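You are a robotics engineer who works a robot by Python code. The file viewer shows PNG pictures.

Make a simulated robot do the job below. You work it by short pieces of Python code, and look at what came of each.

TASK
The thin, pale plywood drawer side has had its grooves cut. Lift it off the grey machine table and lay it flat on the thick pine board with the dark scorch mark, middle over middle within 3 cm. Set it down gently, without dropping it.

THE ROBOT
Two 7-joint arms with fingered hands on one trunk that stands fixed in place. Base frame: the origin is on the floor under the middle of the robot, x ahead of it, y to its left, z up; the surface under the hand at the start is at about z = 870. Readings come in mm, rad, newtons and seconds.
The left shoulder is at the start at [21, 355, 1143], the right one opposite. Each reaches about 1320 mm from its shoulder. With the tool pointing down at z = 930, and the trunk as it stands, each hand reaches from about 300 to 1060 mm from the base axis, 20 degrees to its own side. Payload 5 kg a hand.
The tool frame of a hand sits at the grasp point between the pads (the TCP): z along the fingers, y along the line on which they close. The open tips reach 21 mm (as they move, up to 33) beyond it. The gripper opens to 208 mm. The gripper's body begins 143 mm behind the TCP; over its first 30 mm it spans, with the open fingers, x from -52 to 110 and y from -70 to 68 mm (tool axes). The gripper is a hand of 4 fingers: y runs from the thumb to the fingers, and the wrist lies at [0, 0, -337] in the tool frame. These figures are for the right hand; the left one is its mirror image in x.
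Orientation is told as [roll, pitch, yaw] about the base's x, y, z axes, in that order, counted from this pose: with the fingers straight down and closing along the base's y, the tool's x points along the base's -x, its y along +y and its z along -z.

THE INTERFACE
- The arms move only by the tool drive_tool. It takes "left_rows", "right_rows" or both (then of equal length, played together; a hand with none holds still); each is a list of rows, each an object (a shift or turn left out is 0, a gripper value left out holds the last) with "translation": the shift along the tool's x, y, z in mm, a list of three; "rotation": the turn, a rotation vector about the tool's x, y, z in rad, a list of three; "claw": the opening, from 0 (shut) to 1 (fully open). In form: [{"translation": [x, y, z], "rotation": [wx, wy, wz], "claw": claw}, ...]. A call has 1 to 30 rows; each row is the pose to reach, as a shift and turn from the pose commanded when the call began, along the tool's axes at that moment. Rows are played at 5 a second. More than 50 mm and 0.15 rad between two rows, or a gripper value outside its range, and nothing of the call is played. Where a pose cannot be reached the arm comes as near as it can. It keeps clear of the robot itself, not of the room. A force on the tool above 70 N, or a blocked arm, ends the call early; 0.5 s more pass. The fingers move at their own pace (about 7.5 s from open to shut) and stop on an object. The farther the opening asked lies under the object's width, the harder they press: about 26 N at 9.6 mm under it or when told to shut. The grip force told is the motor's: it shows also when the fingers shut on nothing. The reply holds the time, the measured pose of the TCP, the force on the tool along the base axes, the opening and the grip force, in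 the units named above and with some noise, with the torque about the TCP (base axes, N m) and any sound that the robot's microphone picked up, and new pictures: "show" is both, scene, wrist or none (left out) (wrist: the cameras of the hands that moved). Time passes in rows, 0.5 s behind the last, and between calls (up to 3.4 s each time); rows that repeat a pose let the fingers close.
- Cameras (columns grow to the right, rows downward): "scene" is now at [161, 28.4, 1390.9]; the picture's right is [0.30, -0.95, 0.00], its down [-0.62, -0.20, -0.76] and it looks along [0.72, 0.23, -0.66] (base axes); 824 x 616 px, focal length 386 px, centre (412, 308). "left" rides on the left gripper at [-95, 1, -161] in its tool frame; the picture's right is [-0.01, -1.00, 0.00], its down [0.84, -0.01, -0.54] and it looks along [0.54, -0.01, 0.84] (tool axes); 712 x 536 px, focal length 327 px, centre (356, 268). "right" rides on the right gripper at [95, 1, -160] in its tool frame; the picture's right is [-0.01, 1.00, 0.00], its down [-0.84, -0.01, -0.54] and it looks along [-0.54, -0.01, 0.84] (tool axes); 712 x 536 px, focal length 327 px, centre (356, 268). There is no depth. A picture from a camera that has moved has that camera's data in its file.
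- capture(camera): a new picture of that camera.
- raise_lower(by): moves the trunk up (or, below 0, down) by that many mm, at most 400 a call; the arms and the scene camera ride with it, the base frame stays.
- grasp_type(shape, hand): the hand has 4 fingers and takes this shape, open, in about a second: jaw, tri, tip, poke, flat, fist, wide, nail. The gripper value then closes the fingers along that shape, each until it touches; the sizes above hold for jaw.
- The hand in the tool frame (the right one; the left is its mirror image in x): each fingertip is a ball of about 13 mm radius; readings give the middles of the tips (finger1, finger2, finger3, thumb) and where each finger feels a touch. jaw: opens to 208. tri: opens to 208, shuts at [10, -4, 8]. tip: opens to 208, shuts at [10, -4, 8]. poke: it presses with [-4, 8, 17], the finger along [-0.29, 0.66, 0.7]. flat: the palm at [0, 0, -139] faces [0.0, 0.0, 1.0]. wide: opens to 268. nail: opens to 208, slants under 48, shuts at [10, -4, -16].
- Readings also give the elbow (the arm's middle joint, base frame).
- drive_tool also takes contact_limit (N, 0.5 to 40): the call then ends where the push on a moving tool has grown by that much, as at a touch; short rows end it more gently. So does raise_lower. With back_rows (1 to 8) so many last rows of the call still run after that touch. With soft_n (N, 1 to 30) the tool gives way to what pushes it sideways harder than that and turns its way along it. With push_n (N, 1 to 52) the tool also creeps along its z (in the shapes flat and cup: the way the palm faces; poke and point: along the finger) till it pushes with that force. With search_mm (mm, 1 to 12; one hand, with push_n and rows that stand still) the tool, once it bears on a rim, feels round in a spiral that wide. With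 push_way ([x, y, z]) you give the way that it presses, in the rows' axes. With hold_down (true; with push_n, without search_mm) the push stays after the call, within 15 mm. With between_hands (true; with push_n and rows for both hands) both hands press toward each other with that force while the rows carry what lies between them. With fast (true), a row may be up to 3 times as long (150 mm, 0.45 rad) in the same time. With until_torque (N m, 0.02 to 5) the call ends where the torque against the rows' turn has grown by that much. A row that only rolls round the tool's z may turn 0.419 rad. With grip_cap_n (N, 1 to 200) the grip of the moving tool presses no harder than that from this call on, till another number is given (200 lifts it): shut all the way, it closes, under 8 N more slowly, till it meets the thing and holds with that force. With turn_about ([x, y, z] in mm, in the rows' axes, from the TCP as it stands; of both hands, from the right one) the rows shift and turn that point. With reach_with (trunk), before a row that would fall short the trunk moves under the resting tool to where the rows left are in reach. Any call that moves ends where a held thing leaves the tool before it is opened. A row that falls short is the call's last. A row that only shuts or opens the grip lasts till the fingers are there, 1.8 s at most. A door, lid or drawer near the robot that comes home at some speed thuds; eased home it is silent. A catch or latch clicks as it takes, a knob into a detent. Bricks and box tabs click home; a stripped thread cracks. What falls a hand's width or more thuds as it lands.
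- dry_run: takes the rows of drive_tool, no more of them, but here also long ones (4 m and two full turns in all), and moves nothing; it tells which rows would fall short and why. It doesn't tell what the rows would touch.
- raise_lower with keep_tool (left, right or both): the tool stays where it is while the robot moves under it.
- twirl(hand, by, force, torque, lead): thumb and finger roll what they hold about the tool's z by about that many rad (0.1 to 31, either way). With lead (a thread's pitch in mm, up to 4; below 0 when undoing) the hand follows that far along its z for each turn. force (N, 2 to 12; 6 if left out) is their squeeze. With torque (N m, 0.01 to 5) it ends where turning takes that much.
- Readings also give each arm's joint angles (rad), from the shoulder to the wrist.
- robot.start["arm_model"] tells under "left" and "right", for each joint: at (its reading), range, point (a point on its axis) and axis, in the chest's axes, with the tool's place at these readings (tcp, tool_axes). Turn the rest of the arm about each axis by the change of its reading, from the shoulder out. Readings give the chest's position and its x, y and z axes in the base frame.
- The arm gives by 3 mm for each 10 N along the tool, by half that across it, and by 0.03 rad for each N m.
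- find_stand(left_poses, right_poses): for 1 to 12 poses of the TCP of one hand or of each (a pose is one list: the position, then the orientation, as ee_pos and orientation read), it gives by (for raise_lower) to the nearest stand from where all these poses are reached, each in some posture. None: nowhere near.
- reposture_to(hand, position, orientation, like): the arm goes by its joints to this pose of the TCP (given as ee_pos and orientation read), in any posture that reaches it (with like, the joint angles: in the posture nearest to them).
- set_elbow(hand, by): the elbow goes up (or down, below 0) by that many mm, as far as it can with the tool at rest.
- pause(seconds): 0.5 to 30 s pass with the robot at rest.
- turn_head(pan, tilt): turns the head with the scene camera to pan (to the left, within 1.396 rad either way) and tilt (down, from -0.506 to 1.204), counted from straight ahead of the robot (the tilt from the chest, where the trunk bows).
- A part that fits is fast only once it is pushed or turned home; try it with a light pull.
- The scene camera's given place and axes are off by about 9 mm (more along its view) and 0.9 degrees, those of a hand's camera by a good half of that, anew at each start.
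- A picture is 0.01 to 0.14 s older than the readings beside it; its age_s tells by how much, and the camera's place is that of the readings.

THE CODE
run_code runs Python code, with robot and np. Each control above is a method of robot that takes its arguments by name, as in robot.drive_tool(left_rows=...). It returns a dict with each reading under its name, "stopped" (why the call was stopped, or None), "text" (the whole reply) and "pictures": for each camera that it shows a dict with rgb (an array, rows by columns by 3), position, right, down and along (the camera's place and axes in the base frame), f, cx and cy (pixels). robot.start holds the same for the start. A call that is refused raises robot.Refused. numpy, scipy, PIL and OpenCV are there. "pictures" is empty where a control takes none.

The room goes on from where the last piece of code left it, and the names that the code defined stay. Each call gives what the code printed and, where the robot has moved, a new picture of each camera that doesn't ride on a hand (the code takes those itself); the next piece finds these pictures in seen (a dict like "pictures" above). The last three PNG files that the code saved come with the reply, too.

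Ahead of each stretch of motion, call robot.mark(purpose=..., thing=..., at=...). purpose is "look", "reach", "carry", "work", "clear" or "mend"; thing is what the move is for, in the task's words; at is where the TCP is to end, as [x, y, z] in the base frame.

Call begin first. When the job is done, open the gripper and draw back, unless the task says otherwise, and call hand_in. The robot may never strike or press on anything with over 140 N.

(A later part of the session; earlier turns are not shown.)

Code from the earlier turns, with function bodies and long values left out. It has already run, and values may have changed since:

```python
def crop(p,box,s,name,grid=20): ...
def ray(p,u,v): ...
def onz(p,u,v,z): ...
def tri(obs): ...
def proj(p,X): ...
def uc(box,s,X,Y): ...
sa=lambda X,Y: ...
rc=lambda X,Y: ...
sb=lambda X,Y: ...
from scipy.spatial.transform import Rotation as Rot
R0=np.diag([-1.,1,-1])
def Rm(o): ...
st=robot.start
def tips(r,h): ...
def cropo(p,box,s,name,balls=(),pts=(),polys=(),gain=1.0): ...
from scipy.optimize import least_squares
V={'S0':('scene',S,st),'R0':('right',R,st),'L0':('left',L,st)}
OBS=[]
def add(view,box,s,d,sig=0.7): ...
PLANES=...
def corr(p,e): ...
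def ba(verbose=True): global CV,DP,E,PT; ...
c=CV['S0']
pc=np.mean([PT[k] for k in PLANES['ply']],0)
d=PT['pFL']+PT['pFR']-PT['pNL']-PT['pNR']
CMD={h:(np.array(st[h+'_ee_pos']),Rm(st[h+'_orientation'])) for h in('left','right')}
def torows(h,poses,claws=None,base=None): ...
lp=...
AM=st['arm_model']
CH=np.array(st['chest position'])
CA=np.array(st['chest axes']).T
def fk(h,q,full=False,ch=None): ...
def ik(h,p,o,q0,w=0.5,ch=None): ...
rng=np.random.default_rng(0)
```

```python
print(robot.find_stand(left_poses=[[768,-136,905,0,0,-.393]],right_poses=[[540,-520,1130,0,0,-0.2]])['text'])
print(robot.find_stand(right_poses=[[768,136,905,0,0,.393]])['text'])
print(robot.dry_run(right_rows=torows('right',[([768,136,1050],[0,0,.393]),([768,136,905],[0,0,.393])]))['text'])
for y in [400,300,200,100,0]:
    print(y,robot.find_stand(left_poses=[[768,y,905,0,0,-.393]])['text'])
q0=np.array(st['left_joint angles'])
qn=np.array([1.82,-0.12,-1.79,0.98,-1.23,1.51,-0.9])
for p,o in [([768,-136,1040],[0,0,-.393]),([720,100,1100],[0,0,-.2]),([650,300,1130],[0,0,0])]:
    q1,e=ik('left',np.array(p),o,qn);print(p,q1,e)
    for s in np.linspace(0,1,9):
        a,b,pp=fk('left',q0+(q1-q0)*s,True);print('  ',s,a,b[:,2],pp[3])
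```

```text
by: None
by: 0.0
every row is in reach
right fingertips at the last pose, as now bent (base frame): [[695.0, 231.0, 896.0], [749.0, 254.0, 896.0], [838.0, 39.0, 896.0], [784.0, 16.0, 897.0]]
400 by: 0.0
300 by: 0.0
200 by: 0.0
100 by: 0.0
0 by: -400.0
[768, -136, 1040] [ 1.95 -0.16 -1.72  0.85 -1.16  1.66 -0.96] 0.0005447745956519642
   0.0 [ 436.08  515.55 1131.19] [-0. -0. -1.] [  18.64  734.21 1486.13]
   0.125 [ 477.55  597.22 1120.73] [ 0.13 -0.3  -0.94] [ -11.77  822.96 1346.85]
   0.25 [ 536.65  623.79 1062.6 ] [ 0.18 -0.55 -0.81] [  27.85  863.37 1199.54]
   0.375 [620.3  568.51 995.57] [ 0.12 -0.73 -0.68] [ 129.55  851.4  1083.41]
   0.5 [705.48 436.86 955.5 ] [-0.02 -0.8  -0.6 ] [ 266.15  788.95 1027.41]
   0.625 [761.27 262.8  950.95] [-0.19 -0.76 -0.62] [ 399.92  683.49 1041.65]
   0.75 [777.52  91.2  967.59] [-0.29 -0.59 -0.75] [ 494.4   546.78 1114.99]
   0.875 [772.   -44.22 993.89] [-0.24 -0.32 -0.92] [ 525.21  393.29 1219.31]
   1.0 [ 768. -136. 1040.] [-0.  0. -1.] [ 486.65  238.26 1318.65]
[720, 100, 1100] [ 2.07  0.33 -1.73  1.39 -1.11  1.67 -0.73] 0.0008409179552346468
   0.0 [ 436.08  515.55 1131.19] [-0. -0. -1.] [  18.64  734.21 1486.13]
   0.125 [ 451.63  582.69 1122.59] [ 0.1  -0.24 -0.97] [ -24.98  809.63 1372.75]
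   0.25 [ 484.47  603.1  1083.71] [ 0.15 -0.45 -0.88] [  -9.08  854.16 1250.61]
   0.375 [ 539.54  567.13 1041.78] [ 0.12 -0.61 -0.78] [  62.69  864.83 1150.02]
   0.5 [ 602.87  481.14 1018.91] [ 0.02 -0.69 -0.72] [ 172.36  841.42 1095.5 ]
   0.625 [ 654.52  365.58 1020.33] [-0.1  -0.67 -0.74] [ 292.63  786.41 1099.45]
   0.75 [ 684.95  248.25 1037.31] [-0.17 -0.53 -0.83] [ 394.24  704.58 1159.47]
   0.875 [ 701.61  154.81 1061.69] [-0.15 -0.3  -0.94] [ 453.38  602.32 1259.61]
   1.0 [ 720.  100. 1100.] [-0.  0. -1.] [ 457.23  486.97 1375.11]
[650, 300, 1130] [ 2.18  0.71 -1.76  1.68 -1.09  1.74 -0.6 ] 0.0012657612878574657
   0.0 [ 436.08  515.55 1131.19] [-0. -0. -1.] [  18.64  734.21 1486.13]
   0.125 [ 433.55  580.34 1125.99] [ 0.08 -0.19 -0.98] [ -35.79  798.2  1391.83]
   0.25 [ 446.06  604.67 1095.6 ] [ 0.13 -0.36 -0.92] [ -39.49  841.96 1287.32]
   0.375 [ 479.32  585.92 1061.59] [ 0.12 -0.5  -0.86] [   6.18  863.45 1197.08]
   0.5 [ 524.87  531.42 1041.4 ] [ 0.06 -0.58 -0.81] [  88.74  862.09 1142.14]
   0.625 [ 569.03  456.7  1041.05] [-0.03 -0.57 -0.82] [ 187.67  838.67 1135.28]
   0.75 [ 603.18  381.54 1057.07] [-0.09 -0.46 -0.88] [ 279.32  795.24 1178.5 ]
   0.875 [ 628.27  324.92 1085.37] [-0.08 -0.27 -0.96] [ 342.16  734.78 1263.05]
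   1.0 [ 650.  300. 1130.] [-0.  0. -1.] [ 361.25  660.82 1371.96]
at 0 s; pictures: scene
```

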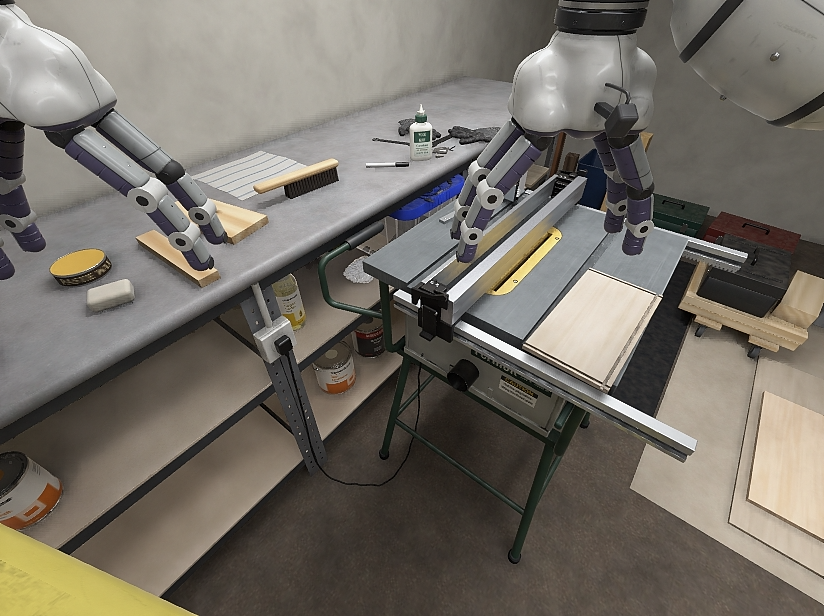

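```python
Acorn=np.array([[743,644,941],[853,624,941],[950,860,941],[845,890,941]],float)
cam=CV['S0']['position']
def segd(a,b,c,d):
    s=np.linspace(0,1,30)[:,None];A=a+(b-a)*s;B=c+(d-c)*s
    return np.linalg.norm(A[:,None]-B[None],axis=2).min()
HP=np.array([[x,y,z] for x in(-45,45) for y in(-130,130) for z in(21,-30)]+[[-115,0,-150]],float)
def evalpath(q1):
    zt=[];zf=[];ps=[]
    for s in np.linspace(0,1,21):
        a,b=fk('left',q0+(q1-q0)*s);ps.append(a);w=a+HP@b.T;zf.append(w[w[:,2].argmin()])
    ps=np.array(ps);zf=np.array(zf);u=ps[-1]-ps[0];u/=np.linalg.norm(u)
    dev=max(segd(p,p,ps[0],ps[-1]) for p in ps)
    a,b,pp=fk('left',q1,True)
    vis=min(segd(cam,c_,pp[i],pp[j]) for c_ in Acorn for i,j in[(1,3),(3,5)])
    vis2=min(segd(cam,c_,pp[5],a+b@np.array([0,117,0])) for c_ in Acorn)
    return dict(sink=round(min(ps[0,2],ps[-1,2])-ps[:,2].min()),low=zf[zf[:,2].argmin()].round(),dev=round(dev),vis=round(vis),vis2=round(vis2))
def ik3(p,o,q3):
    rg=np.array(AM['left']['range']);Rt=Rm(o)
    def f(q):
        a,b=fk('left',q);return np.r_[a-p,300*Rot.from_matrix(Rt.T@b).as_rotvec(),30*(q[2]-q3)]
    s=least_squares(f,qn,bounds=(rg[:,0],rg[:,1]),max_nfev=60);return s.x,np.linalg.norm(s.fun[:6])
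for p,yaw in [([768,-136,1130],-.393),([740,-80,1130],-.393),([700,0,1130],-.3),([700,0,1180],-.3),([650,100,1150],-.2),([600,200,1150],-.1),([600,200,1200],-.1),([540,300,1150],0),([540,300,1200],0)]:
    for q3 in(-1.3,-1.55,-1.8):
        q1,e=ik3(np.array(p),[0,0,yaw],q3);print(p,q1,round(e,1),evalpath(q1))
```

```text
[768, -136, 1130] [ 1.89 -0.24 -1.3   0.66 -1.53  1.93 -1.01] 0.0 {'sink': 154, 'low': array([777., 524., 859.]), 'dev': 309, 'vis': 22, 'vis2': 469}
[768, -136, 1130] [ 1.98 -0.23 -1.55  0.66 -1.27  1.83 -1.03] 0.0 {'sink': 152, 'low': array([764., 473., 856.]), 'dev': 284, 'vis': 16, 'vis2': 469}
[768, -136, 1130] [ 2.07 -0.23 -1.8   0.66 -1.01  1.74 -1.07] 0.0 {'sink': 150, 'low': array([748., 419., 852.]), 'dev': 261, 'vis': 19, 'vis2': 469}
[740, -80, 1130] [ 1.86 -0.06 -1.3   0.98 -1.47  1.94 -0.87] 0.0 {'sink': 134, 'low': array([720., 538., 884.]), 'dev': 257, 'vis': 13, 'vis2': 408}
[740, -80, 1130] [ 1.99 -0.04 -1.55  0.98 -1.23  1.8  -0.91] 0.0 {'sink': 123, 'low': array([716., 487., 889.]), 'dev': 232, 'vis': 46, 'vis2': 408}
[740, -80, 1130] [ 2.11 -0.05 -1.8   0.98 -0.99  1.68 -0.97] 0.0 {'sink': 114, 'low': array([680., 493., 892.]), 'dev': 209, 'vis': 73, 'vis2': 408}
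[700, 0, 1130] [ 1.85  0.15 -1.3   1.28 -1.39  1.94 -0.67] 0.0 {'sink': 116, 'low': array([653., 554., 909.]), 'dev': 202, 'vis': 51, 'vis2': 312}
[700, 0, 1130] [ 2.01  0.17 -1.55  1.28 -1.18  1.78 -0.72] 0.0 {'sink': 102, 'low': array([656., 507., 916.]), 'dev': 181, 'vis': 98, 'vis2': 312}
[700, 0, 1130] [ 2.16  0.15 -1.8   1.28 -0.98  1.63 -0.8 ] 0.0 {'sink': 90, 'low': array([631., 505., 921.]), 'dev': 161, 'vis': 132, 'vis2': 312}
[700, 0, 1180] [ 1.92  0.12 -1.3   1.19 -1.35  1.97 -0.7 ] 0.0 {'sink': 93, 'low': array([664., 555., 930.]), 'dev': 204, 'vis': 67, 'vis2': 312}
[700, 0, 1180] [ 2.07  0.14 -1.55  1.19 -1.14  1.82 -0.76] 0.0 {'sink': 84, 'low': array([634., 559., 933.]), 'dev': 184, 'vis': 109, 'vis2': 312}
[700, 0, 1180] [ 2.21  0.13 -1.8   1.19 -0.93  1.69 -0.84] 0.0 {'sink': 76, 'low': array([638., 509., 936.]), 'dev': 166, 'vis': 140, 'vis2': 312}
[650, 100, 1150] [ 1.88  0.36 -1.3   1.52 -1.28  1.95 -0.51] 0.0 {'sink': 91, 'low': array([587., 573., 941.]), 'dev': 150, 'vis': 120, 'vis2': 193}
[650, 100, 1150] [ 2.06  0.38 -1.55  1.52 -1.12  1.79 -0.58] 0.0 {'sink': 80, 'low': array([569., 575., 945.]), 'dev': 135, 'vis': 167, 'vis2': 193}
[650, 100, 1150] [ 2.24  0.37 -1.8   1.52 -0.96  1.63 -0.67] 0.0 {'sink': 71, 'low': array([579., 529., 947.]), 'dev': 121, 'vis': 200, 'vis2': 193}
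[600, 200, 1150] [ 1.91  0.57 -1.3   1.74 -1.19  1.95 -0.4 ] 0.0 {'sink': 78, 'low': array([525., 596., 961.]), 'dev': 109, 'vis': 179, 'vis2': 79}
[600, 200, 1150] [ 2.09  0.6  -1.55  1.74 -1.09  1.8  -0.47] 0.0 {'sink': 72, 'low': array([514., 597., 961.]), 'dev': 101, 'vis': 217, 'vis2': 79}
[600, 200, 1150] [ 2.28  0.58 -1.8   1.74 -0.97  1.65 -0.56] 0.0 {'sink': 66, 'low': array([527., 560., 959.]), 'dev': 93, 'vis': 241, 'vis2': 79}
[600, 200, 1200] [ 1.98  0.55 -1.3   1.66 -1.15  1.99 -0.42] 0.0 {'sink': 57, 'low': array([511., 627., 980.]), 'dev': 105, 'vis': 200, 'vis2': 98}
[600, 200, 1200] [ 2.16  0.57 -1.55  1.66 -1.04  1.85 -0.5 ] 0.0 {'sink': 52, 'low': array([521., 599., 978.]), 'dev': 98, 'vis': 237, 'vis2': 98}
[600, 200, 1200] [ 2.34  0.55 -1.8   1.66 -0.92  1.71 -0.6 ] 0.0 {'sink': 49, 'low': array([534., 562., 976.]), 'dev': 91, 'vis': 261, 'vis2': 98}
[540, 300, 1150] [ 1.95  0.8  -1.3   1.92 -1.11  1.97 -0.32] 0.0 {'sink': 66, 'low': array([465., 621., 981.]), 'dev': 79, 'vis': 215, 'vis2': 22}
[540, 300, 1150] [ 2.14  0.82 -1.55  1.92 -1.04  1.84 -0.4 ] 0.0 {'sink': 64, 'low': array([477., 598., 977.]), 'dev': 76, 'vis': 237, 'vis2': 22}
[540, 300, 1150] [ 2.34  0.8  -1.8   1.92 -0.97  1.71 -0.48] 0.0 {'sink': 63, 'low': array([473., 595., 972.]), 'dev': 73, 'vis': 248, 'vis2': 22}
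[540, 300, 1200] [ 2.02  0.77 -1.31  1.84 -1.06  2.01 -0.34] 0.0 {'sink': 44, 'low': array([ 455.,  644., 1000.]), 'dev': 76, 'vis': 247, 'vis2': 29}
[540, 300, 1200] [ 2.21  0.79 -1.55  1.84 -0.99  1.89 -0.42] 0.0 {'sink': 44, 'low': array([466., 625., 994.]), 'dev': 75, 'vis': 271, 'vis2': 29}
[540, 300, 1200] [ 2.4   0.77 -1.8   1.84 -0.91  1.76 -0.51] 0.0 {'sink': 44, 'low': array([479., 597., 988.]), 'dev': 72, 'vis': 286, 'vis2': 29}
at 0 s; pictures: none, as the robot has not moved
```

```python
def ease(n,a=0.3):
    t=np.linspace(0,1,2001);v=np.minimum(1,np.minimum(t,1-t)/a);v=v*v*(3-2*v);s=np.cumsum(v);s/=s[-1]
    return np.interp(np.arange(1,n+1)/n,t,s)
def ori(h): return Rot.from_matrix(CMD[h][1]@R0.T).as_euler('xyz')
def line(h,p,o,n,a=0.3):
    p0=CMD[h][0];o0=ori(h)
    return [(p0+(np.array(p)-p0)*s,o0+(np.array(o)-o0)*s) for s in ease(n,a)]
def sync(h,r): CMD[h]=(np.array(r[h+'_ee_pos']),Rm(r[h+'_orientation']))
def go(h,poses,claws=None,**kw):
    r=robot.drive_tool(**{h+'_rows':torows(h,poses,claws)},**kw)
    if r['stopped']: sync(h,r)
    else: CMD[h]=(np.array(poses[-1][0],float),Rm(poses[-1][1]))
    return r
for p,yaw in [([620,150,1220],-.15),([620,150,1235],-.15),([630,130,1240],-.2)]:
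    q1,e=ik3(np.array(p),[0,0,yaw],-1.75);print(p,q1,round(e,1),evalpath(q1))
ps=line('right',[600,-440,1120],[0,0,0.85],14)
d=robot.dry_run(right_rows=torows('right',ps))['text'];print(d)
if d.startswith('every row'):
    robot.mark(purpose='clear',thing='right hand, out of the way of the plywood drawer side',at=[600,-440,1120])
    r1=go('right',ps,show='both');print(r1['text'])
    cropo(r1['pictures']['right'],(0,0,712,536),2,'a.png',gain=1.4)
```

```text
[620, 150, 1220] [ 2.3   0.45 -1.75  1.54 -0.92  1.74 -0.63] 0.0 {'sink': 46, 'low': array([533., 593., 977.]), 'dev': 106, 'vis': 233, 'vis2': 151}
[620, 150, 1235] [ 2.32  0.44 -1.75  1.51 -0.91  1.76 -0.65] 0.0 {'sink': 41, 'low': array([534., 595., 981.]), 'dev': 107, 'vis': 233, 'vis2': 158}
[630, 130, 1240] [ 2.31  0.39 -1.75  1.46 -0.91  1.76 -0.7 ] 0.0 {'sink': 41, 'low': array([547., 591., 979.]), 'dev': 114, 'vis': 222, 'vis2': 182}
every row is in reach
right fingertips at the last pose, as now bent (base frame): [[492.0, -386.0, 1111.0], [531.0, -342.0, 1111.0], [705.0, -495.0, 1111.0], [667.0, -539.0, 1112.0]]
clock: 3.1
left_ee_pos: [435.9, 516.1, 1132.7]
left_orientation: [0.001, 0.0, 0.376]
left_contact_force: [0.0, 0.3, -0.8]
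left_ft_torque: [0.01, 0.02, -0.01]
left_finger_gap: 207.8
left_gripper_force: 0.0
left_shape: jaw
left_fingertips: [[-29.0, 116.7, 8.7], [28.7, 116.9, 8.3], [29.2, -116.8, 7.6], [-29.3, -116.6, 7.5]]
left_joint angles: [0.117, 2.288, 0.225, 2.105, -0.785, 1.477, -0.658]
left_elbow: [17.8, 734.9, 1484.3]
right_ee_pos: [596.3, -440.5, 1119.4]
right_orientation: [0.003, -0.004, 0.851]
right_contact_force: [-1.0, 0.0, -1.1]
right_ft_torque: [0.0, -0.01, 0.01]
right_finger_gap: 207.9
right_gripper_force: 0.1
right_shape: jaw
right_fingertips: [[28.7, 115.0, 9.2], [-28.8, 116.1, 8.8], [-28.8, -116.0, 8.7], [28.9, -117.0, 7.4]]
right_joint angles: [2.089, 0.993, -1.592, 1.817, 1.957, -1.89, -1.536]
right_elbow: [291.7, -762.5, 1295.3]
right joints allow a turn about the tool's z of: [4.712, -1.396]
trunk travel left (down, up): [-521.0, 100.0]
chest position: [1.3, 0.3, 1143.3]
chest axes: [[1.0, 0.0001, -0.003], [-0.0001, 1.0, 0.0], [0.003, 0.0, 1.0]]
head pan, tilt: [0.307, 0.716]
at 3 s; pictures: scene, a.png
```

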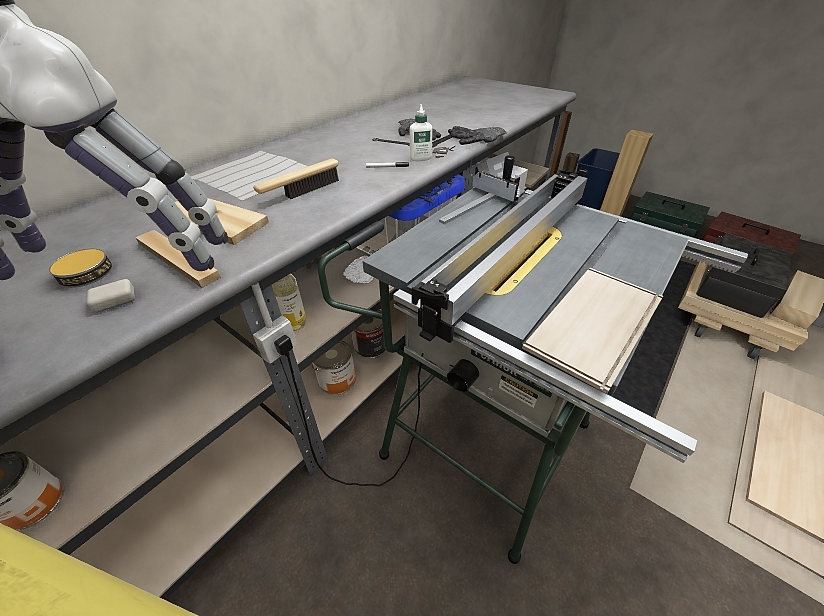

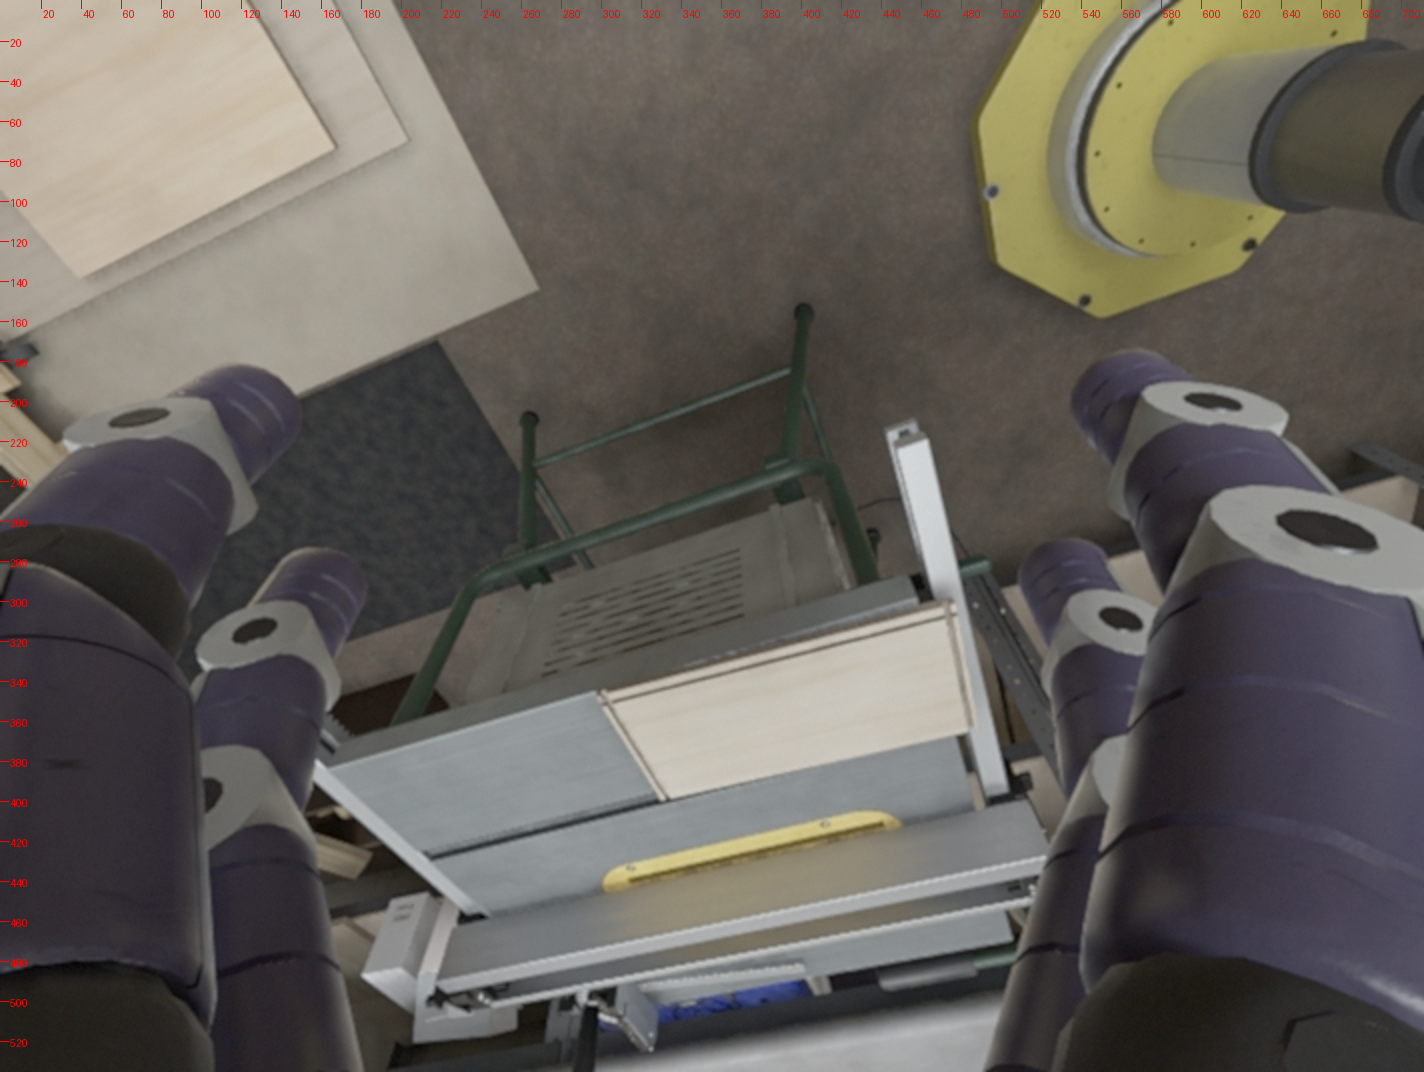

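```python
print(robot.find_stand(left_poses=[list(p)+list(o) for p,o in lp])['text'])
r=robot.capture(camera='right');R1=r['pictures']['right'];print(r['text'][:600]);print(R1['position'],r1['pictures']['right']['position'])
cropo(R1,(280,270,510,450),7,'a.png',gain=1.2)
cropo(R1,(0,40,480,240),3,'b.png',gain=1.6)
S1=seen['scene']
cropo(S1,(560,200,824,540),4,'c.png',gain=1.2)
```

```text
by: None
taken
[ 534.4 -512.2 1280.5] [ 534.4 -512.2 1280.5]
at 3 s; pictures: scene, a.png, b.png, c.png
```

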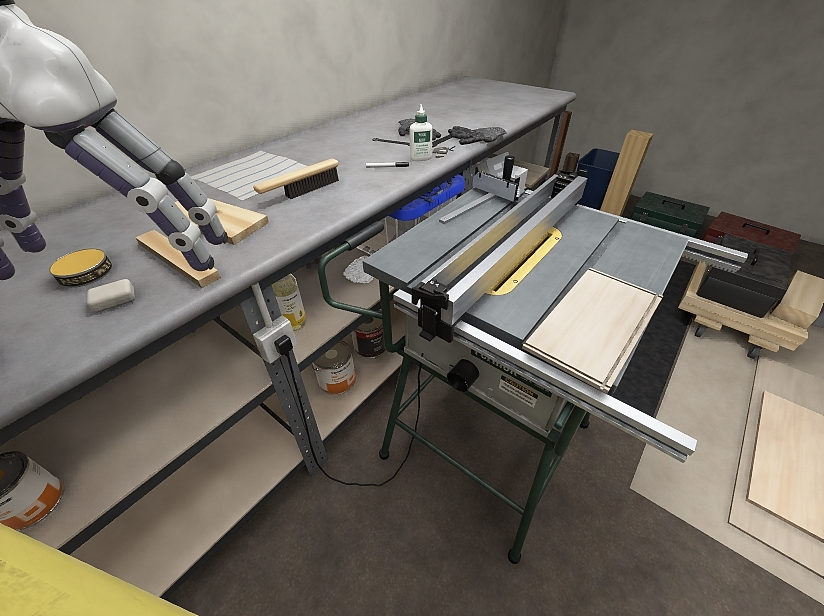

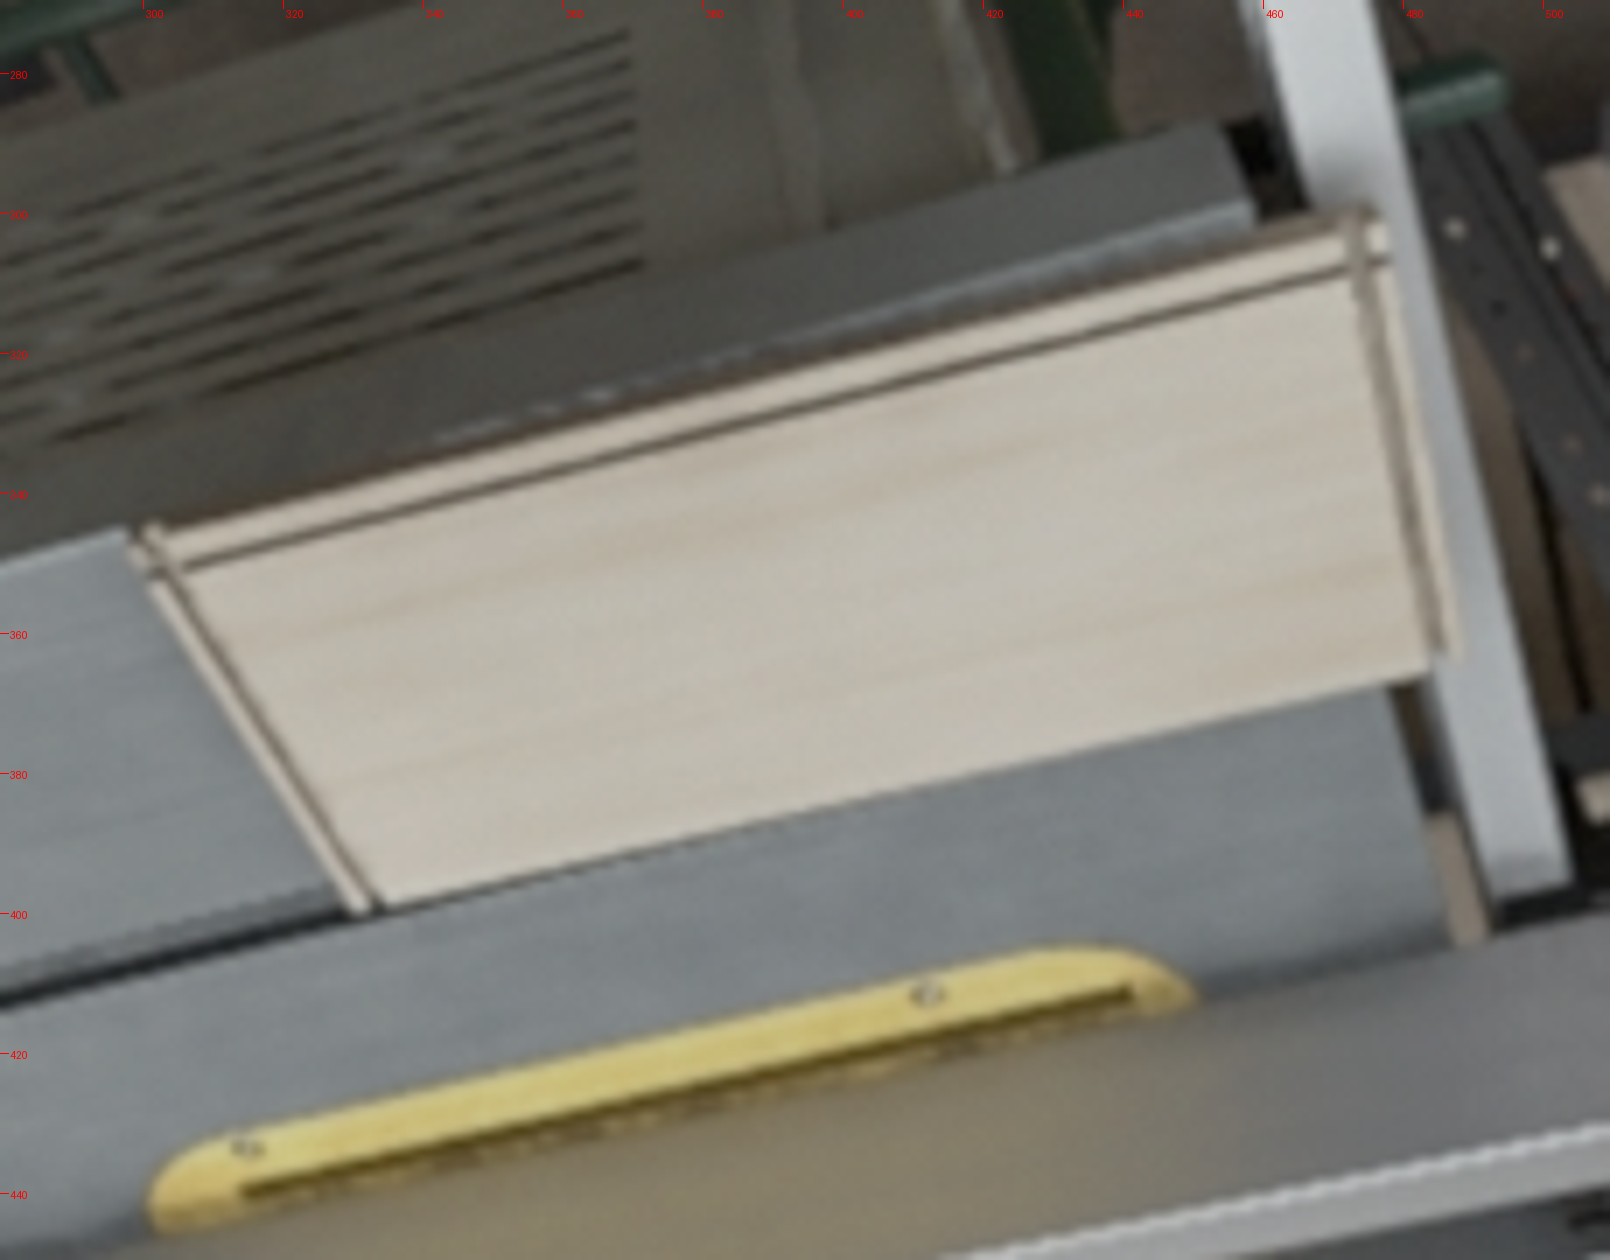

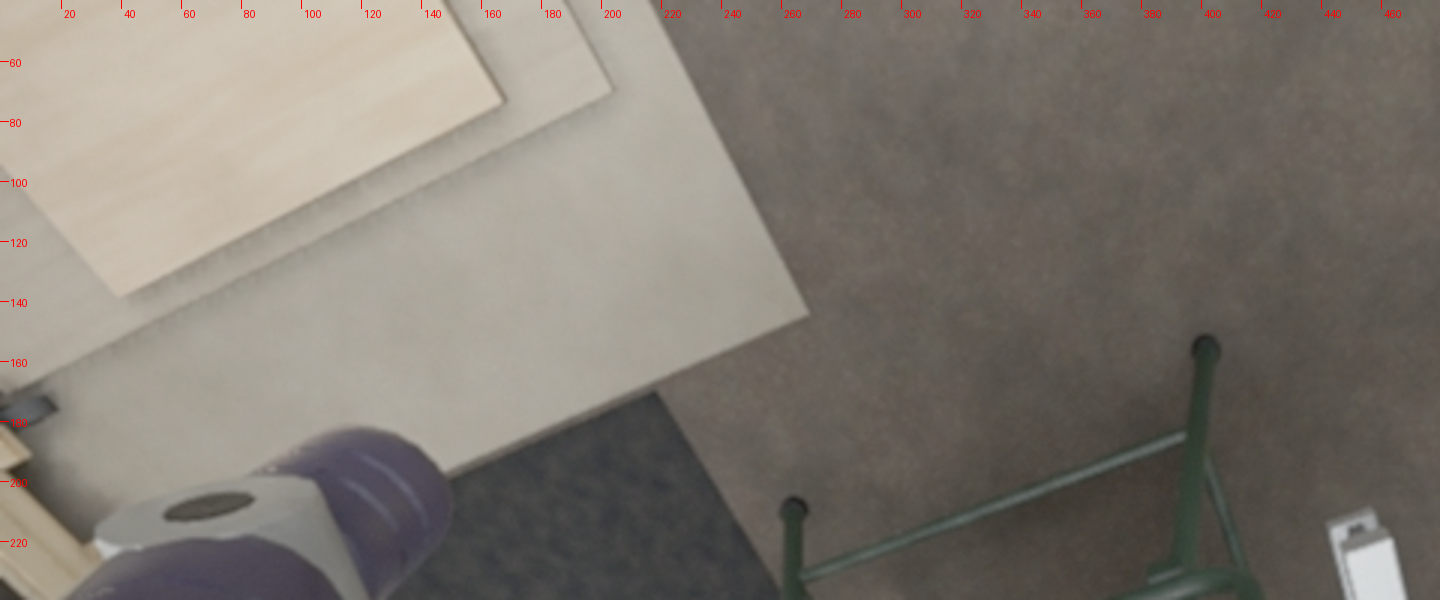

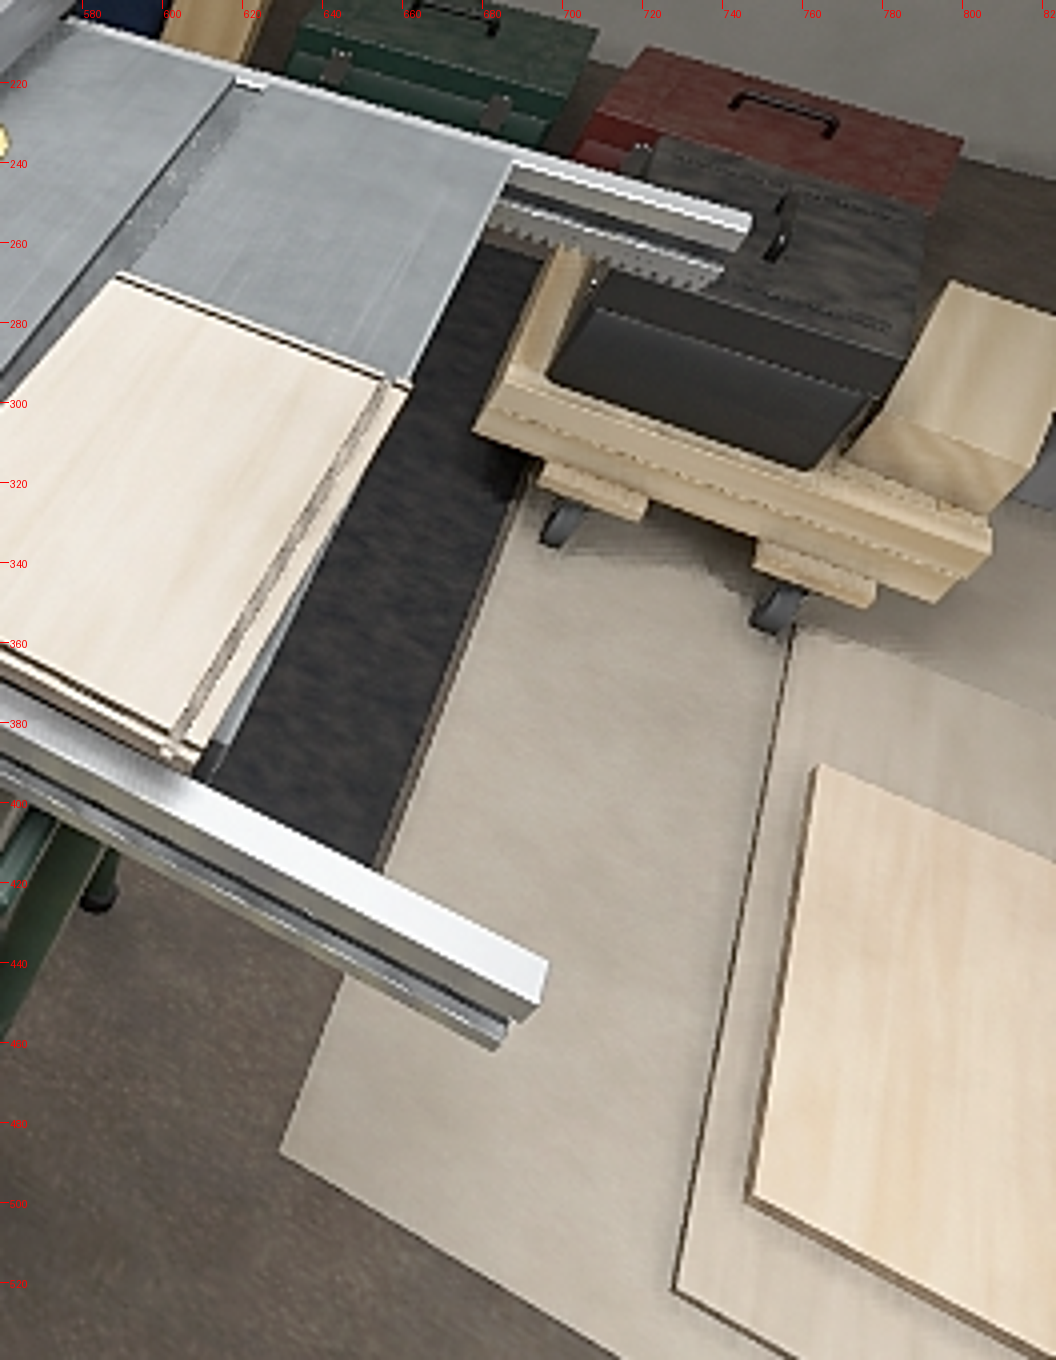

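```python
for p,o in lp: print(p,robot.find_stand(left_poses=[list(p)+list(o)])['text'])
for y in [50,0,-50,-100,-136]:
    print(y,[robot.find_stand(left_poses=[[768,y,z,0,0,-.393]])['text'] for z in(900,950,1000,1050)])
V['R1']=('right',R1,r1);V['S1']=('scene',S1,r1)
add('R1',(280,270),7,{'pNR':(1386,222),'pNL':(1464,661),'pFL':(352,916),'pFR':(126,548),'tR':(1251,197),'tscr1':(928,993),'tscr2':(247,1146)})
add('R1',(0,40),3,{'sh1':(809,315),'sh2':(612,91),'sh3':(503,102),'sh4':(119,297),'foot1':(1206,349),'foot3':(794,510)})
add('S1',(560,200),4,{'sh1':(280,1151),'sh2':(676,1288),'sh3':(753,1194),'sh4':(820,765),'foot3':(97,893),'tFR':(513,164)})
add('R0',(0,0),2,{'sh2':(189,146),'sh3':(139,188)})
PLANES['feet'].append('foot3');PLANES['table'].append('tFR')
np.set_printoptions(precision=1)
ba()
```

```text
[600, 200, 1125] by: 0.0
[768, -136, 1010] by: 0.0
[768, -136, 905] by: 0.0
[768, -136, 1050] by: 0.0
[760, 300, 1080] by: 0.0
[845, 755, 1060] by: None
[845, 755, 970] by: 0.0
50 ['by: 0.0', 'by: 0.0', 'by: 0.0', 'by: 0.0']
0 ['by: 0.0', 'by: 0.0', 'by: 0.0', 'by: 0.0']
-50 ['by: 0.0', 'by: 0.0', 'by: 0.0', 'by: 0.0']
-100 ['by: 0.0', 'by: 0.0', 'by: 0.0', 'by: 0.0']
-136 ['by: 0.0', 'by: 0.0', 'by: 0.0', 'by: 0.0']
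cost 20.666159836453325 208
[[-1.3 -2.6 -0.7]
 [-0.1 -0.8  1.8]
 [ 8.1 -1.7  3. ]] [[-1.2 -0.5  0.2]
 [-0.2 -0.2 -0.1]
 [-0.3  0.2  0.1]] [ 14.3 112.4 -25.5  15.8  94.5 -77.1]
bar [1070.   239.2  873.3] [7.6 3.4 6. ] [('S0', [0.1, 0.2]), ('R0', [0.1, 0.1])]
bit [1374.7  331.8  920. ] [15.5  6.   7.1] [('S0', [0.0, 0.4]), ('R0', [0.0, 0.2])]
cord [689.9 334.5   5.1] [3.2 2.7 7.2] [('S0', [-0.2, 0.1]), ('L0', [0.1, -0.1]), ('R0', [-0.1, 0.0])]
drill [1479.2  595.7  914.6] [14.6  8.6  6.4] [('S0', [-0.0, 0.5]), ('R0', [-0.0, 0.3])]
fenceF [1315.4 -113.1  929.3] [51.2  6.2 22.5] [('S0', [0.4, 0.2]), ('R0', [0.3, 0.2])]
fenceN [678.  122.9 937. ] [1.9 1.2 3.3] [('S0', [-0.1, -0.1]), ('R0', [-0.0, -0.0])]
foot1 [ 609.9 -147.2   12.4] [2.5 2.2 5.1] [('S0', [-0.0, -0.3]), ('L0', [-0.1, 0.4]), ('R0', [-0.0, -0.1]), ('R1', [-0.1, 0.0])]
foot2 [800.2 358.7  12.4] [3.6 3.3 5.2] [('S0', [0.1, -0.2]), ('R0', [0.1, -0.2])]
foot3 [1163.3 -356.    12.5] [3.9 2.6 5.2] [('R1', [-0.1, -0.1]), ('S1', [-0.2, 0.1])]
fs1 [722.8 174.6 935.5] [2.2 1.6 3.5] [('S0', [-0.0, -0.0]), ('R0', [-0.0, -0.0])]
fs2 [718.6 163.8 935.6] [2.2 1.5 3.5] [('S0', [0.1, 0.1]), ('R0', [0.1, 0.1])]
join [ 659.3 -134.7  222.3] [3.6 3.4 8.8] [('S0', [0.0, -0.0]), ('L0', [-0.0, 0.0])]
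mk1 [1233.3  528.1  925.3] [6.9 4.6 4.3] [('S0', [-0.1, -0.2]), ('R0', [-0.1, -0.2])]
mk2 [1263.4  442.7  925.2] [7.2 4.  4.3] [('S0', [0.2, 0.0]), ('R0', [0.2, 0.1])]
mk3 [1276.6  403.1  925.3] [7.4 3.7 4.3] [('S0', [-0.2, 0.2]), ('R0', [-0.1, 0.1])]
pFL [ 934.1 -125.1  889.3] [1.6 1.  2.6] [('S0', [-0.1, -0.8]), ('R0', [-0.4, 0.3]), ('R1', [0.7, -0.6])]
pFR [ 876.5 -263.1  889.4] [1.7 1.3 2.6] [('S0', [0.0, 0.3]), ('R1', [-0.1, 0.2])]
pNL [657.3 -10.4 889.4] [1.5 0.9 2.6] [('S0', [0.2, 0.1]), ('R0', [-0.1, 0.3]), ('R1', [0.5, -0.2])]
pNR [ 600.7 -148.   889.5] [1.4 1.  2.6] [('S0', [-0.9, 0.5]), ('R0', [-0.2, -0.2]), ('R1', [-0.6, 0.3])]
pipe [736.3 107.6 638.6] [2.5 2.2 4.7] [('S0', [0.1, -0.1]), ('L0', [-0.1, 0.0])]
sh1 [ 948.7 -508.4    8.2] [4.3 3.  9.2] [('R1', [0.1, -0.2]), ('S1', [-0.1, -0.2])]
sh2 [ 925.3 -806.3   11.2] [2.8 3.6 6.7] [('R1', [0.1, -0.1]), ('S1', [0.1, -0.1]), ('R0', [0.0, 0.1])]
sh3 [1015.  -874.    32.9] [3.1 3.9 6.8] [('R1', [0.3, -0.1]), ('S1', [0.0, 0.3]), ('R0', [-0.3, 0.5])]
sh4 [ 1539.9 -1075.9    29.5] [10.3  7.4 12.4] [('R1', [0.0, -0.2]), ('S1', [-0.0, -0.2])]
tFR [1133.1 -357.7  878.9] [4.3 2.3 2.7] [('S1', [-0.0, -0.0])]
tR [ 621.4 -164.3  878.9] [1.4 1.  2.6] [('S0', [0.3, -0.3]), ('R0', [0.4, -0.5]), ('R1', [-0.7, 0.4])]
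tscr1 [849.1  23.2 879. ] [1.6 1.  2.7] [('S0', [0.1, -0.1]), ('R0', [0.4, -0.1]), ('R1', [-0.4, -0.3])]
tscr2 [1051.7  -54.4  879. ] [1.9 1.1 2.7] [('S0', [0.1, 0.1]), ('R0', [0.2, 0.1]), ('R1', [-0.1, -0.2])]
tslot [680.8  -9.4 878.9] [1.6 0.9 2.7] [('S0', [-0.0, -0.1]), ('R0', [-0.0, -0.0])]
[ 0.4 -0.5  0.3  0.2 -1.  -0.3  0.7 -0.1  0.3 -0.2  0.2 -0.2 -0.9  0.5 -0.2  0.1  1.1  0.5 -1.3 -0.4 -0.   0.5 -0.  -0.3  0.5 -0.4  0.2  0.1 -0.1  0.3 -0.4
 -0.4 -0.5  0.3  0.9 -0.8]
at 3 s; pictures: scene
```

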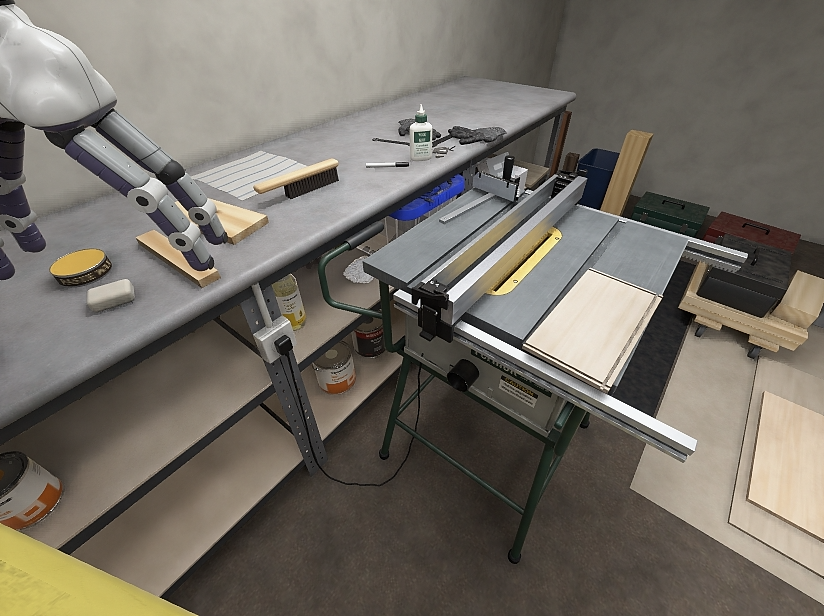

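```python
pm=[620,150,1230];om=[0,0,-0.15]
q1,e=ik3(np.array(pm),om,-1.75);print(np.round(q1,2).tolist(),e,evalpath(q1))
robot.mark(purpose='reach',thing='plywood drawer side',at=[767,-137,905])
r2=robot.reposture_to(hand='left',position=pm,orientation=om,like=q1.tolist());print(r2['text'])
CMD['left']=(np.array(pm,float),Rm(om))
S2=robot.capture(camera='scene')['pictures']['scene'];L2=robot.capture(camera='left')['pictures']['left']
cropo(S2,(110,150,350,310),6,'a.png');cropo(L2,(0,0,712,536),2,'b.png')
```

```text
[2.31, 0.44, -1.75, 1.52, -0.91, 1.75, -0.64] 3.45060307707362e-13 {'sink': 43, 'low': array([534., 594., 979.]), 'dev': 107, 'vis': 233, 'vis2': 155}
Traceback (most recent call last):
  File "code16", line 5, in <module>
    r2=robot.reposture_to(hand='left',position=pm,orientation=om,like=q1.tolist());print(r2['text'])
Refused: it found no way there; nothing moved
at 3 s; pictures: scene
```

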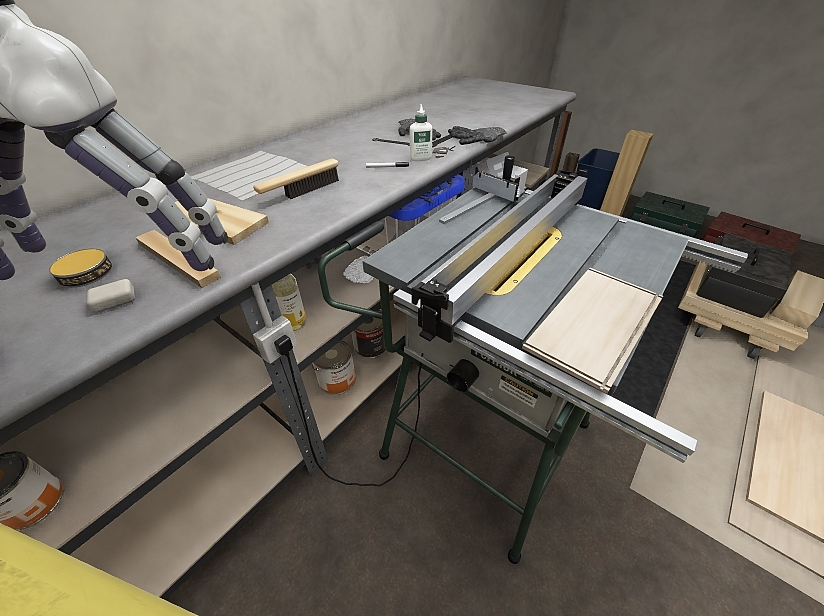

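```python
np.set_printoptions(precision=2)
for p,yaw in [([620,150,1230],-.15),([620,150,1280],-.15),([600,150,1330],-.15),([560,150,1250],-.15),([520,150,1250],-.15),([540,300,1250],0),([480,300,1250],0),([480,400,1200],0.2),([436,516,1133],.376)]:
    print(p,robot.find_stand(left_poses=[p+[0,0,yaw]])['text'])
    for q3 in(-1.5,-1.8,-2.1):
        q1,e=ik3(np.array(p),[0,0,yaw],q3);print('  ',q1,round(e,1),evalpath(q1))
```

```text
[620, 150, 1230] by: 0.0
   [ 2.14  0.45 -1.5   1.52 -1.05  1.89 -0.55] 0.0 {'sink': 46, 'low': array([549., 595., 982.]), 'dev': 116, 'vis': 205, 'vis2': 155}
   [ 2.35  0.44 -1.8   1.52 -0.88  1.73 -0.66] 0.0 {'sink': 42, 'low': array([536., 586., 979.]), 'dev': 104, 'vis': 237, 'vis2': 155}
   [ 2.55  0.36 -2.1   1.52 -0.69  1.58 -0.81] 0.0 {'sink': 40, 'low': array([549., 530., 975.]), 'dev': 91, 'vis': 256, 'vis2': 155}
[620, 150, 1280] by: 0.0
   [ 2.2   0.42 -1.5   1.42 -1.02  1.95 -0.58] 0.0 {'sink': 30, 'low': array([531., 633., 996.]), 'dev': 121, 'vis': 208, 'vis2': 184}
   [ 2.39  0.4  -1.8   1.42 -0.85  1.79 -0.7 ] 0.0 {'sink': 30, 'low': array([543., 592., 990.]), 'dev': 110, 'vis': 239, 'vis2': 184}
   [ 2.58  0.33 -2.1   1.42 -0.65  1.65 -0.85] 0.0 {'sink': 31, 'low': array([528., 580., 983.]), 'dev': 99, 'vis': 256, 'vis2': 184}
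[600, 150, 1330] by: 0.0
   [ 2.27  0.39 -1.5   1.37 -0.97  1.99 -0.59] 0.0 {'sink': 13, 'low': array([ 532.,  633., 1012.]), 'dev': 120, 'vis': 217, 'vis2': 204}
   [ 2.45  0.38 -1.8   1.37 -0.79  1.85 -0.72] 0.0 {'sink': 15, 'low': array([ 516.,  628., 1005.]), 'dev': 110, 'vis': 245, 'vis2': 204}
   [ 2.63  0.31 -2.1   1.37 -0.6   1.72 -0.87] 0.0 {'sink': 19, 'low': array([528., 582., 996.]), 'dev': 101, 'vis': 262, 'vis2': 204}
[560, 150, 1250] by: 0.0
   [ 2.21  0.49 -1.5   1.63 -0.96  1.88 -0.46] 0.0 {'sink': 27, 'low': array([ 504.,  608., 1001.]), 'dev': 90, 'vis': 227, 'vis2': 123}
   [ 2.43  0.47 -1.8   1.63 -0.81  1.72 -0.6 ] 0.0 {'sink': 24, 'low': array([518., 569., 999.]), 'dev': 82, 'vis': 259, 'vis2': 123}
   [ 2.64  0.39 -2.1   1.63 -0.63  1.57 -0.76] 0.0 {'sink': 24, 'low': array([510., 557., 994.]), 'dev': 72, 'vis': 277, 'vis2': 123}
[520, 150, 1250] by: 0.0
   [ 2.25  0.51 -1.5   1.71 -0.91  1.85 -0.4 ] 0.0 {'sink': 20, 'low': array([ 490.,  593., 1009.]), 'dev': 74, 'vis': 241, 'vis2': 94}
   [ 2.48  0.5  -1.8   1.71 -0.77  1.69 -0.55] 0.0 {'sink': 17, 'low': array([ 484.,  591., 1007.]), 'dev': 68, 'vis': 271, 'vis2': 94}
   [ 2.7   0.42 -2.1   1.71 -0.59  1.55 -0.73] 0.0 {'sink': 16, 'low': array([ 499.,  545., 1004.]), 'dev': 60, 'vis': 288, 'vis2': 94}
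[540, 300, 1250] by: 0.0
   [ 2.23  0.75 -1.5   1.75 -0.97  1.96 -0.43] 0.0 {'sink': 26, 'low': array([ 471.,  632., 1011.]), 'dev': 77, 'vis': 291, 'vis2': 67}
   [ 2.45  0.74 -1.8   1.75 -0.87  1.82 -0.54] 0.0 {'sink': 29, 'low': array([ 467.,  627., 1002.]), 'dev': 73, 'vis': 309, 'vis2': 67}
   [ 2.67  0.67 -2.1   1.75 -0.75  1.69 -0.67] 0.0 {'sink': 33, 'low': array([485., 585., 992.]), 'dev': 74, 'vis': 319, 'vis2': 67}
[480, 300, 1250] by: 0.0
   [ 2.29  0.8  -1.5   1.87 -0.88  1.94 -0.34] 0.0 {'sink': 16, 'low': array([ 430.,  635., 1022.]), 'dev': 66, 'vis': 304, 'vis2': 61}
   [ 2.52  0.79 -1.8   1.87 -0.8   1.81 -0.47] 0.0 {'sink': 19, 'low': array([ 445.,  610., 1014.]), 'dev': 64, 'vis': 320, 'vis2': 61}
   [ 2.75  0.72 -2.1   1.87 -0.7   1.68 -0.61] 0.0 {'sink': 22, 'low': array([ 447.,  603., 1005.]), 'dev': 63, 'vis': 327, 'vis2': 61}
[480, 400, 1200] by: 0.0
   [ 2.23  1.   -1.5   1.97 -0.97  1.98 -0.26] 0.0 {'sink': 36, 'low': array([ 416.,  643., 1013.]), 'dev': 84, 'vis': 297, 'vis2': 82}
   [ 2.47  0.99 -1.8   1.97 -0.92  1.86 -0.35] 0.0 {'sink': 40, 'low': array([ 418.,  638., 1001.]), 'dev': 83, 'vis': 307, 'vis2': 82}
   [ 2.7   0.94 -2.1   1.97 -0.85  1.75 -0.45] 0.0 {'sink': 45, 'low': array([438., 604., 989.]), 'dev': 79, 'vis': 313, 'vis2': 82}
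[436, 516, 1133] by: 0.0
   [ 2.24  1.29 -1.56  2.1  -1.05  2.01 -0.26] 0.7 {'sink': 60, 'low': array([ 363.,  693., 1002.]), 'dev': 119, 'vis': 293, 'vis2': 175}
   [ 2.44  1.28 -1.8   2.1  -1.03  1.95 -0.29] 0.0 {'sink': 66, 'low': array([372., 680., 991.]), 'dev': 121, 'vis': 294, 'vis2': 176}
   [ 2.7   1.25 -2.1   2.1  -1.    1.88 -0.34] 0.0 {'sink': 73, 'low': array([376., 669., 977.]), 'dev': 119, 'vis': 295, 'vis2': 176}
at 3 s; pictures: scene
```

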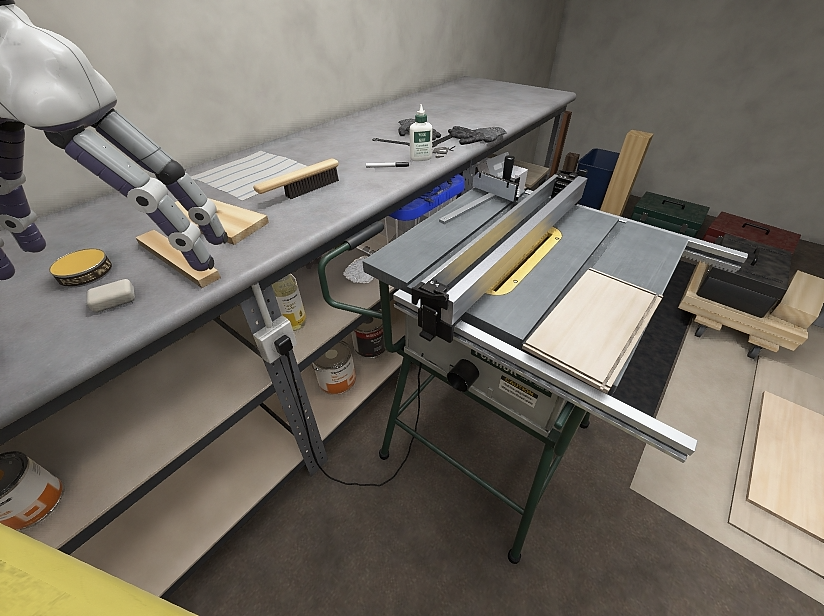

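```python
r2=None
for pm,yaw,q3 in [([560,150,1250],-.15,-1.8),([520,150,1250],-.15,-1.8),([540,200,1300],-.15,-1.8)]:
    om=[0,0,yaw];q1,e=ik3(np.array(pm),om,q3)
    try:
        r2=robot.reposture_to(hand='left',position=pm,orientation=om,like=q1.tolist());print(pm,r2['text']);break
    except robot.Refused as ex: print(pm,ex)
if r2:
    CMD['left']=(np.array(pm,float),Rm(om))
    S2=robot.capture(camera='scene')['pictures']['scene'];L2=robot.capture(camera='left')['pictures']['left']
    cropo(S2,(110,150,350,310),6,'a.png');cropo(L2,(0,0,712,536),2,'b.png')
```

```text
[560, 150, 1250] it found no way there; nothing moved
[520, 150, 1250] it found no way there; nothing moved
[540, 200, 1300] it found no way there; nothing moved
at 3 s; pictures: scene
```

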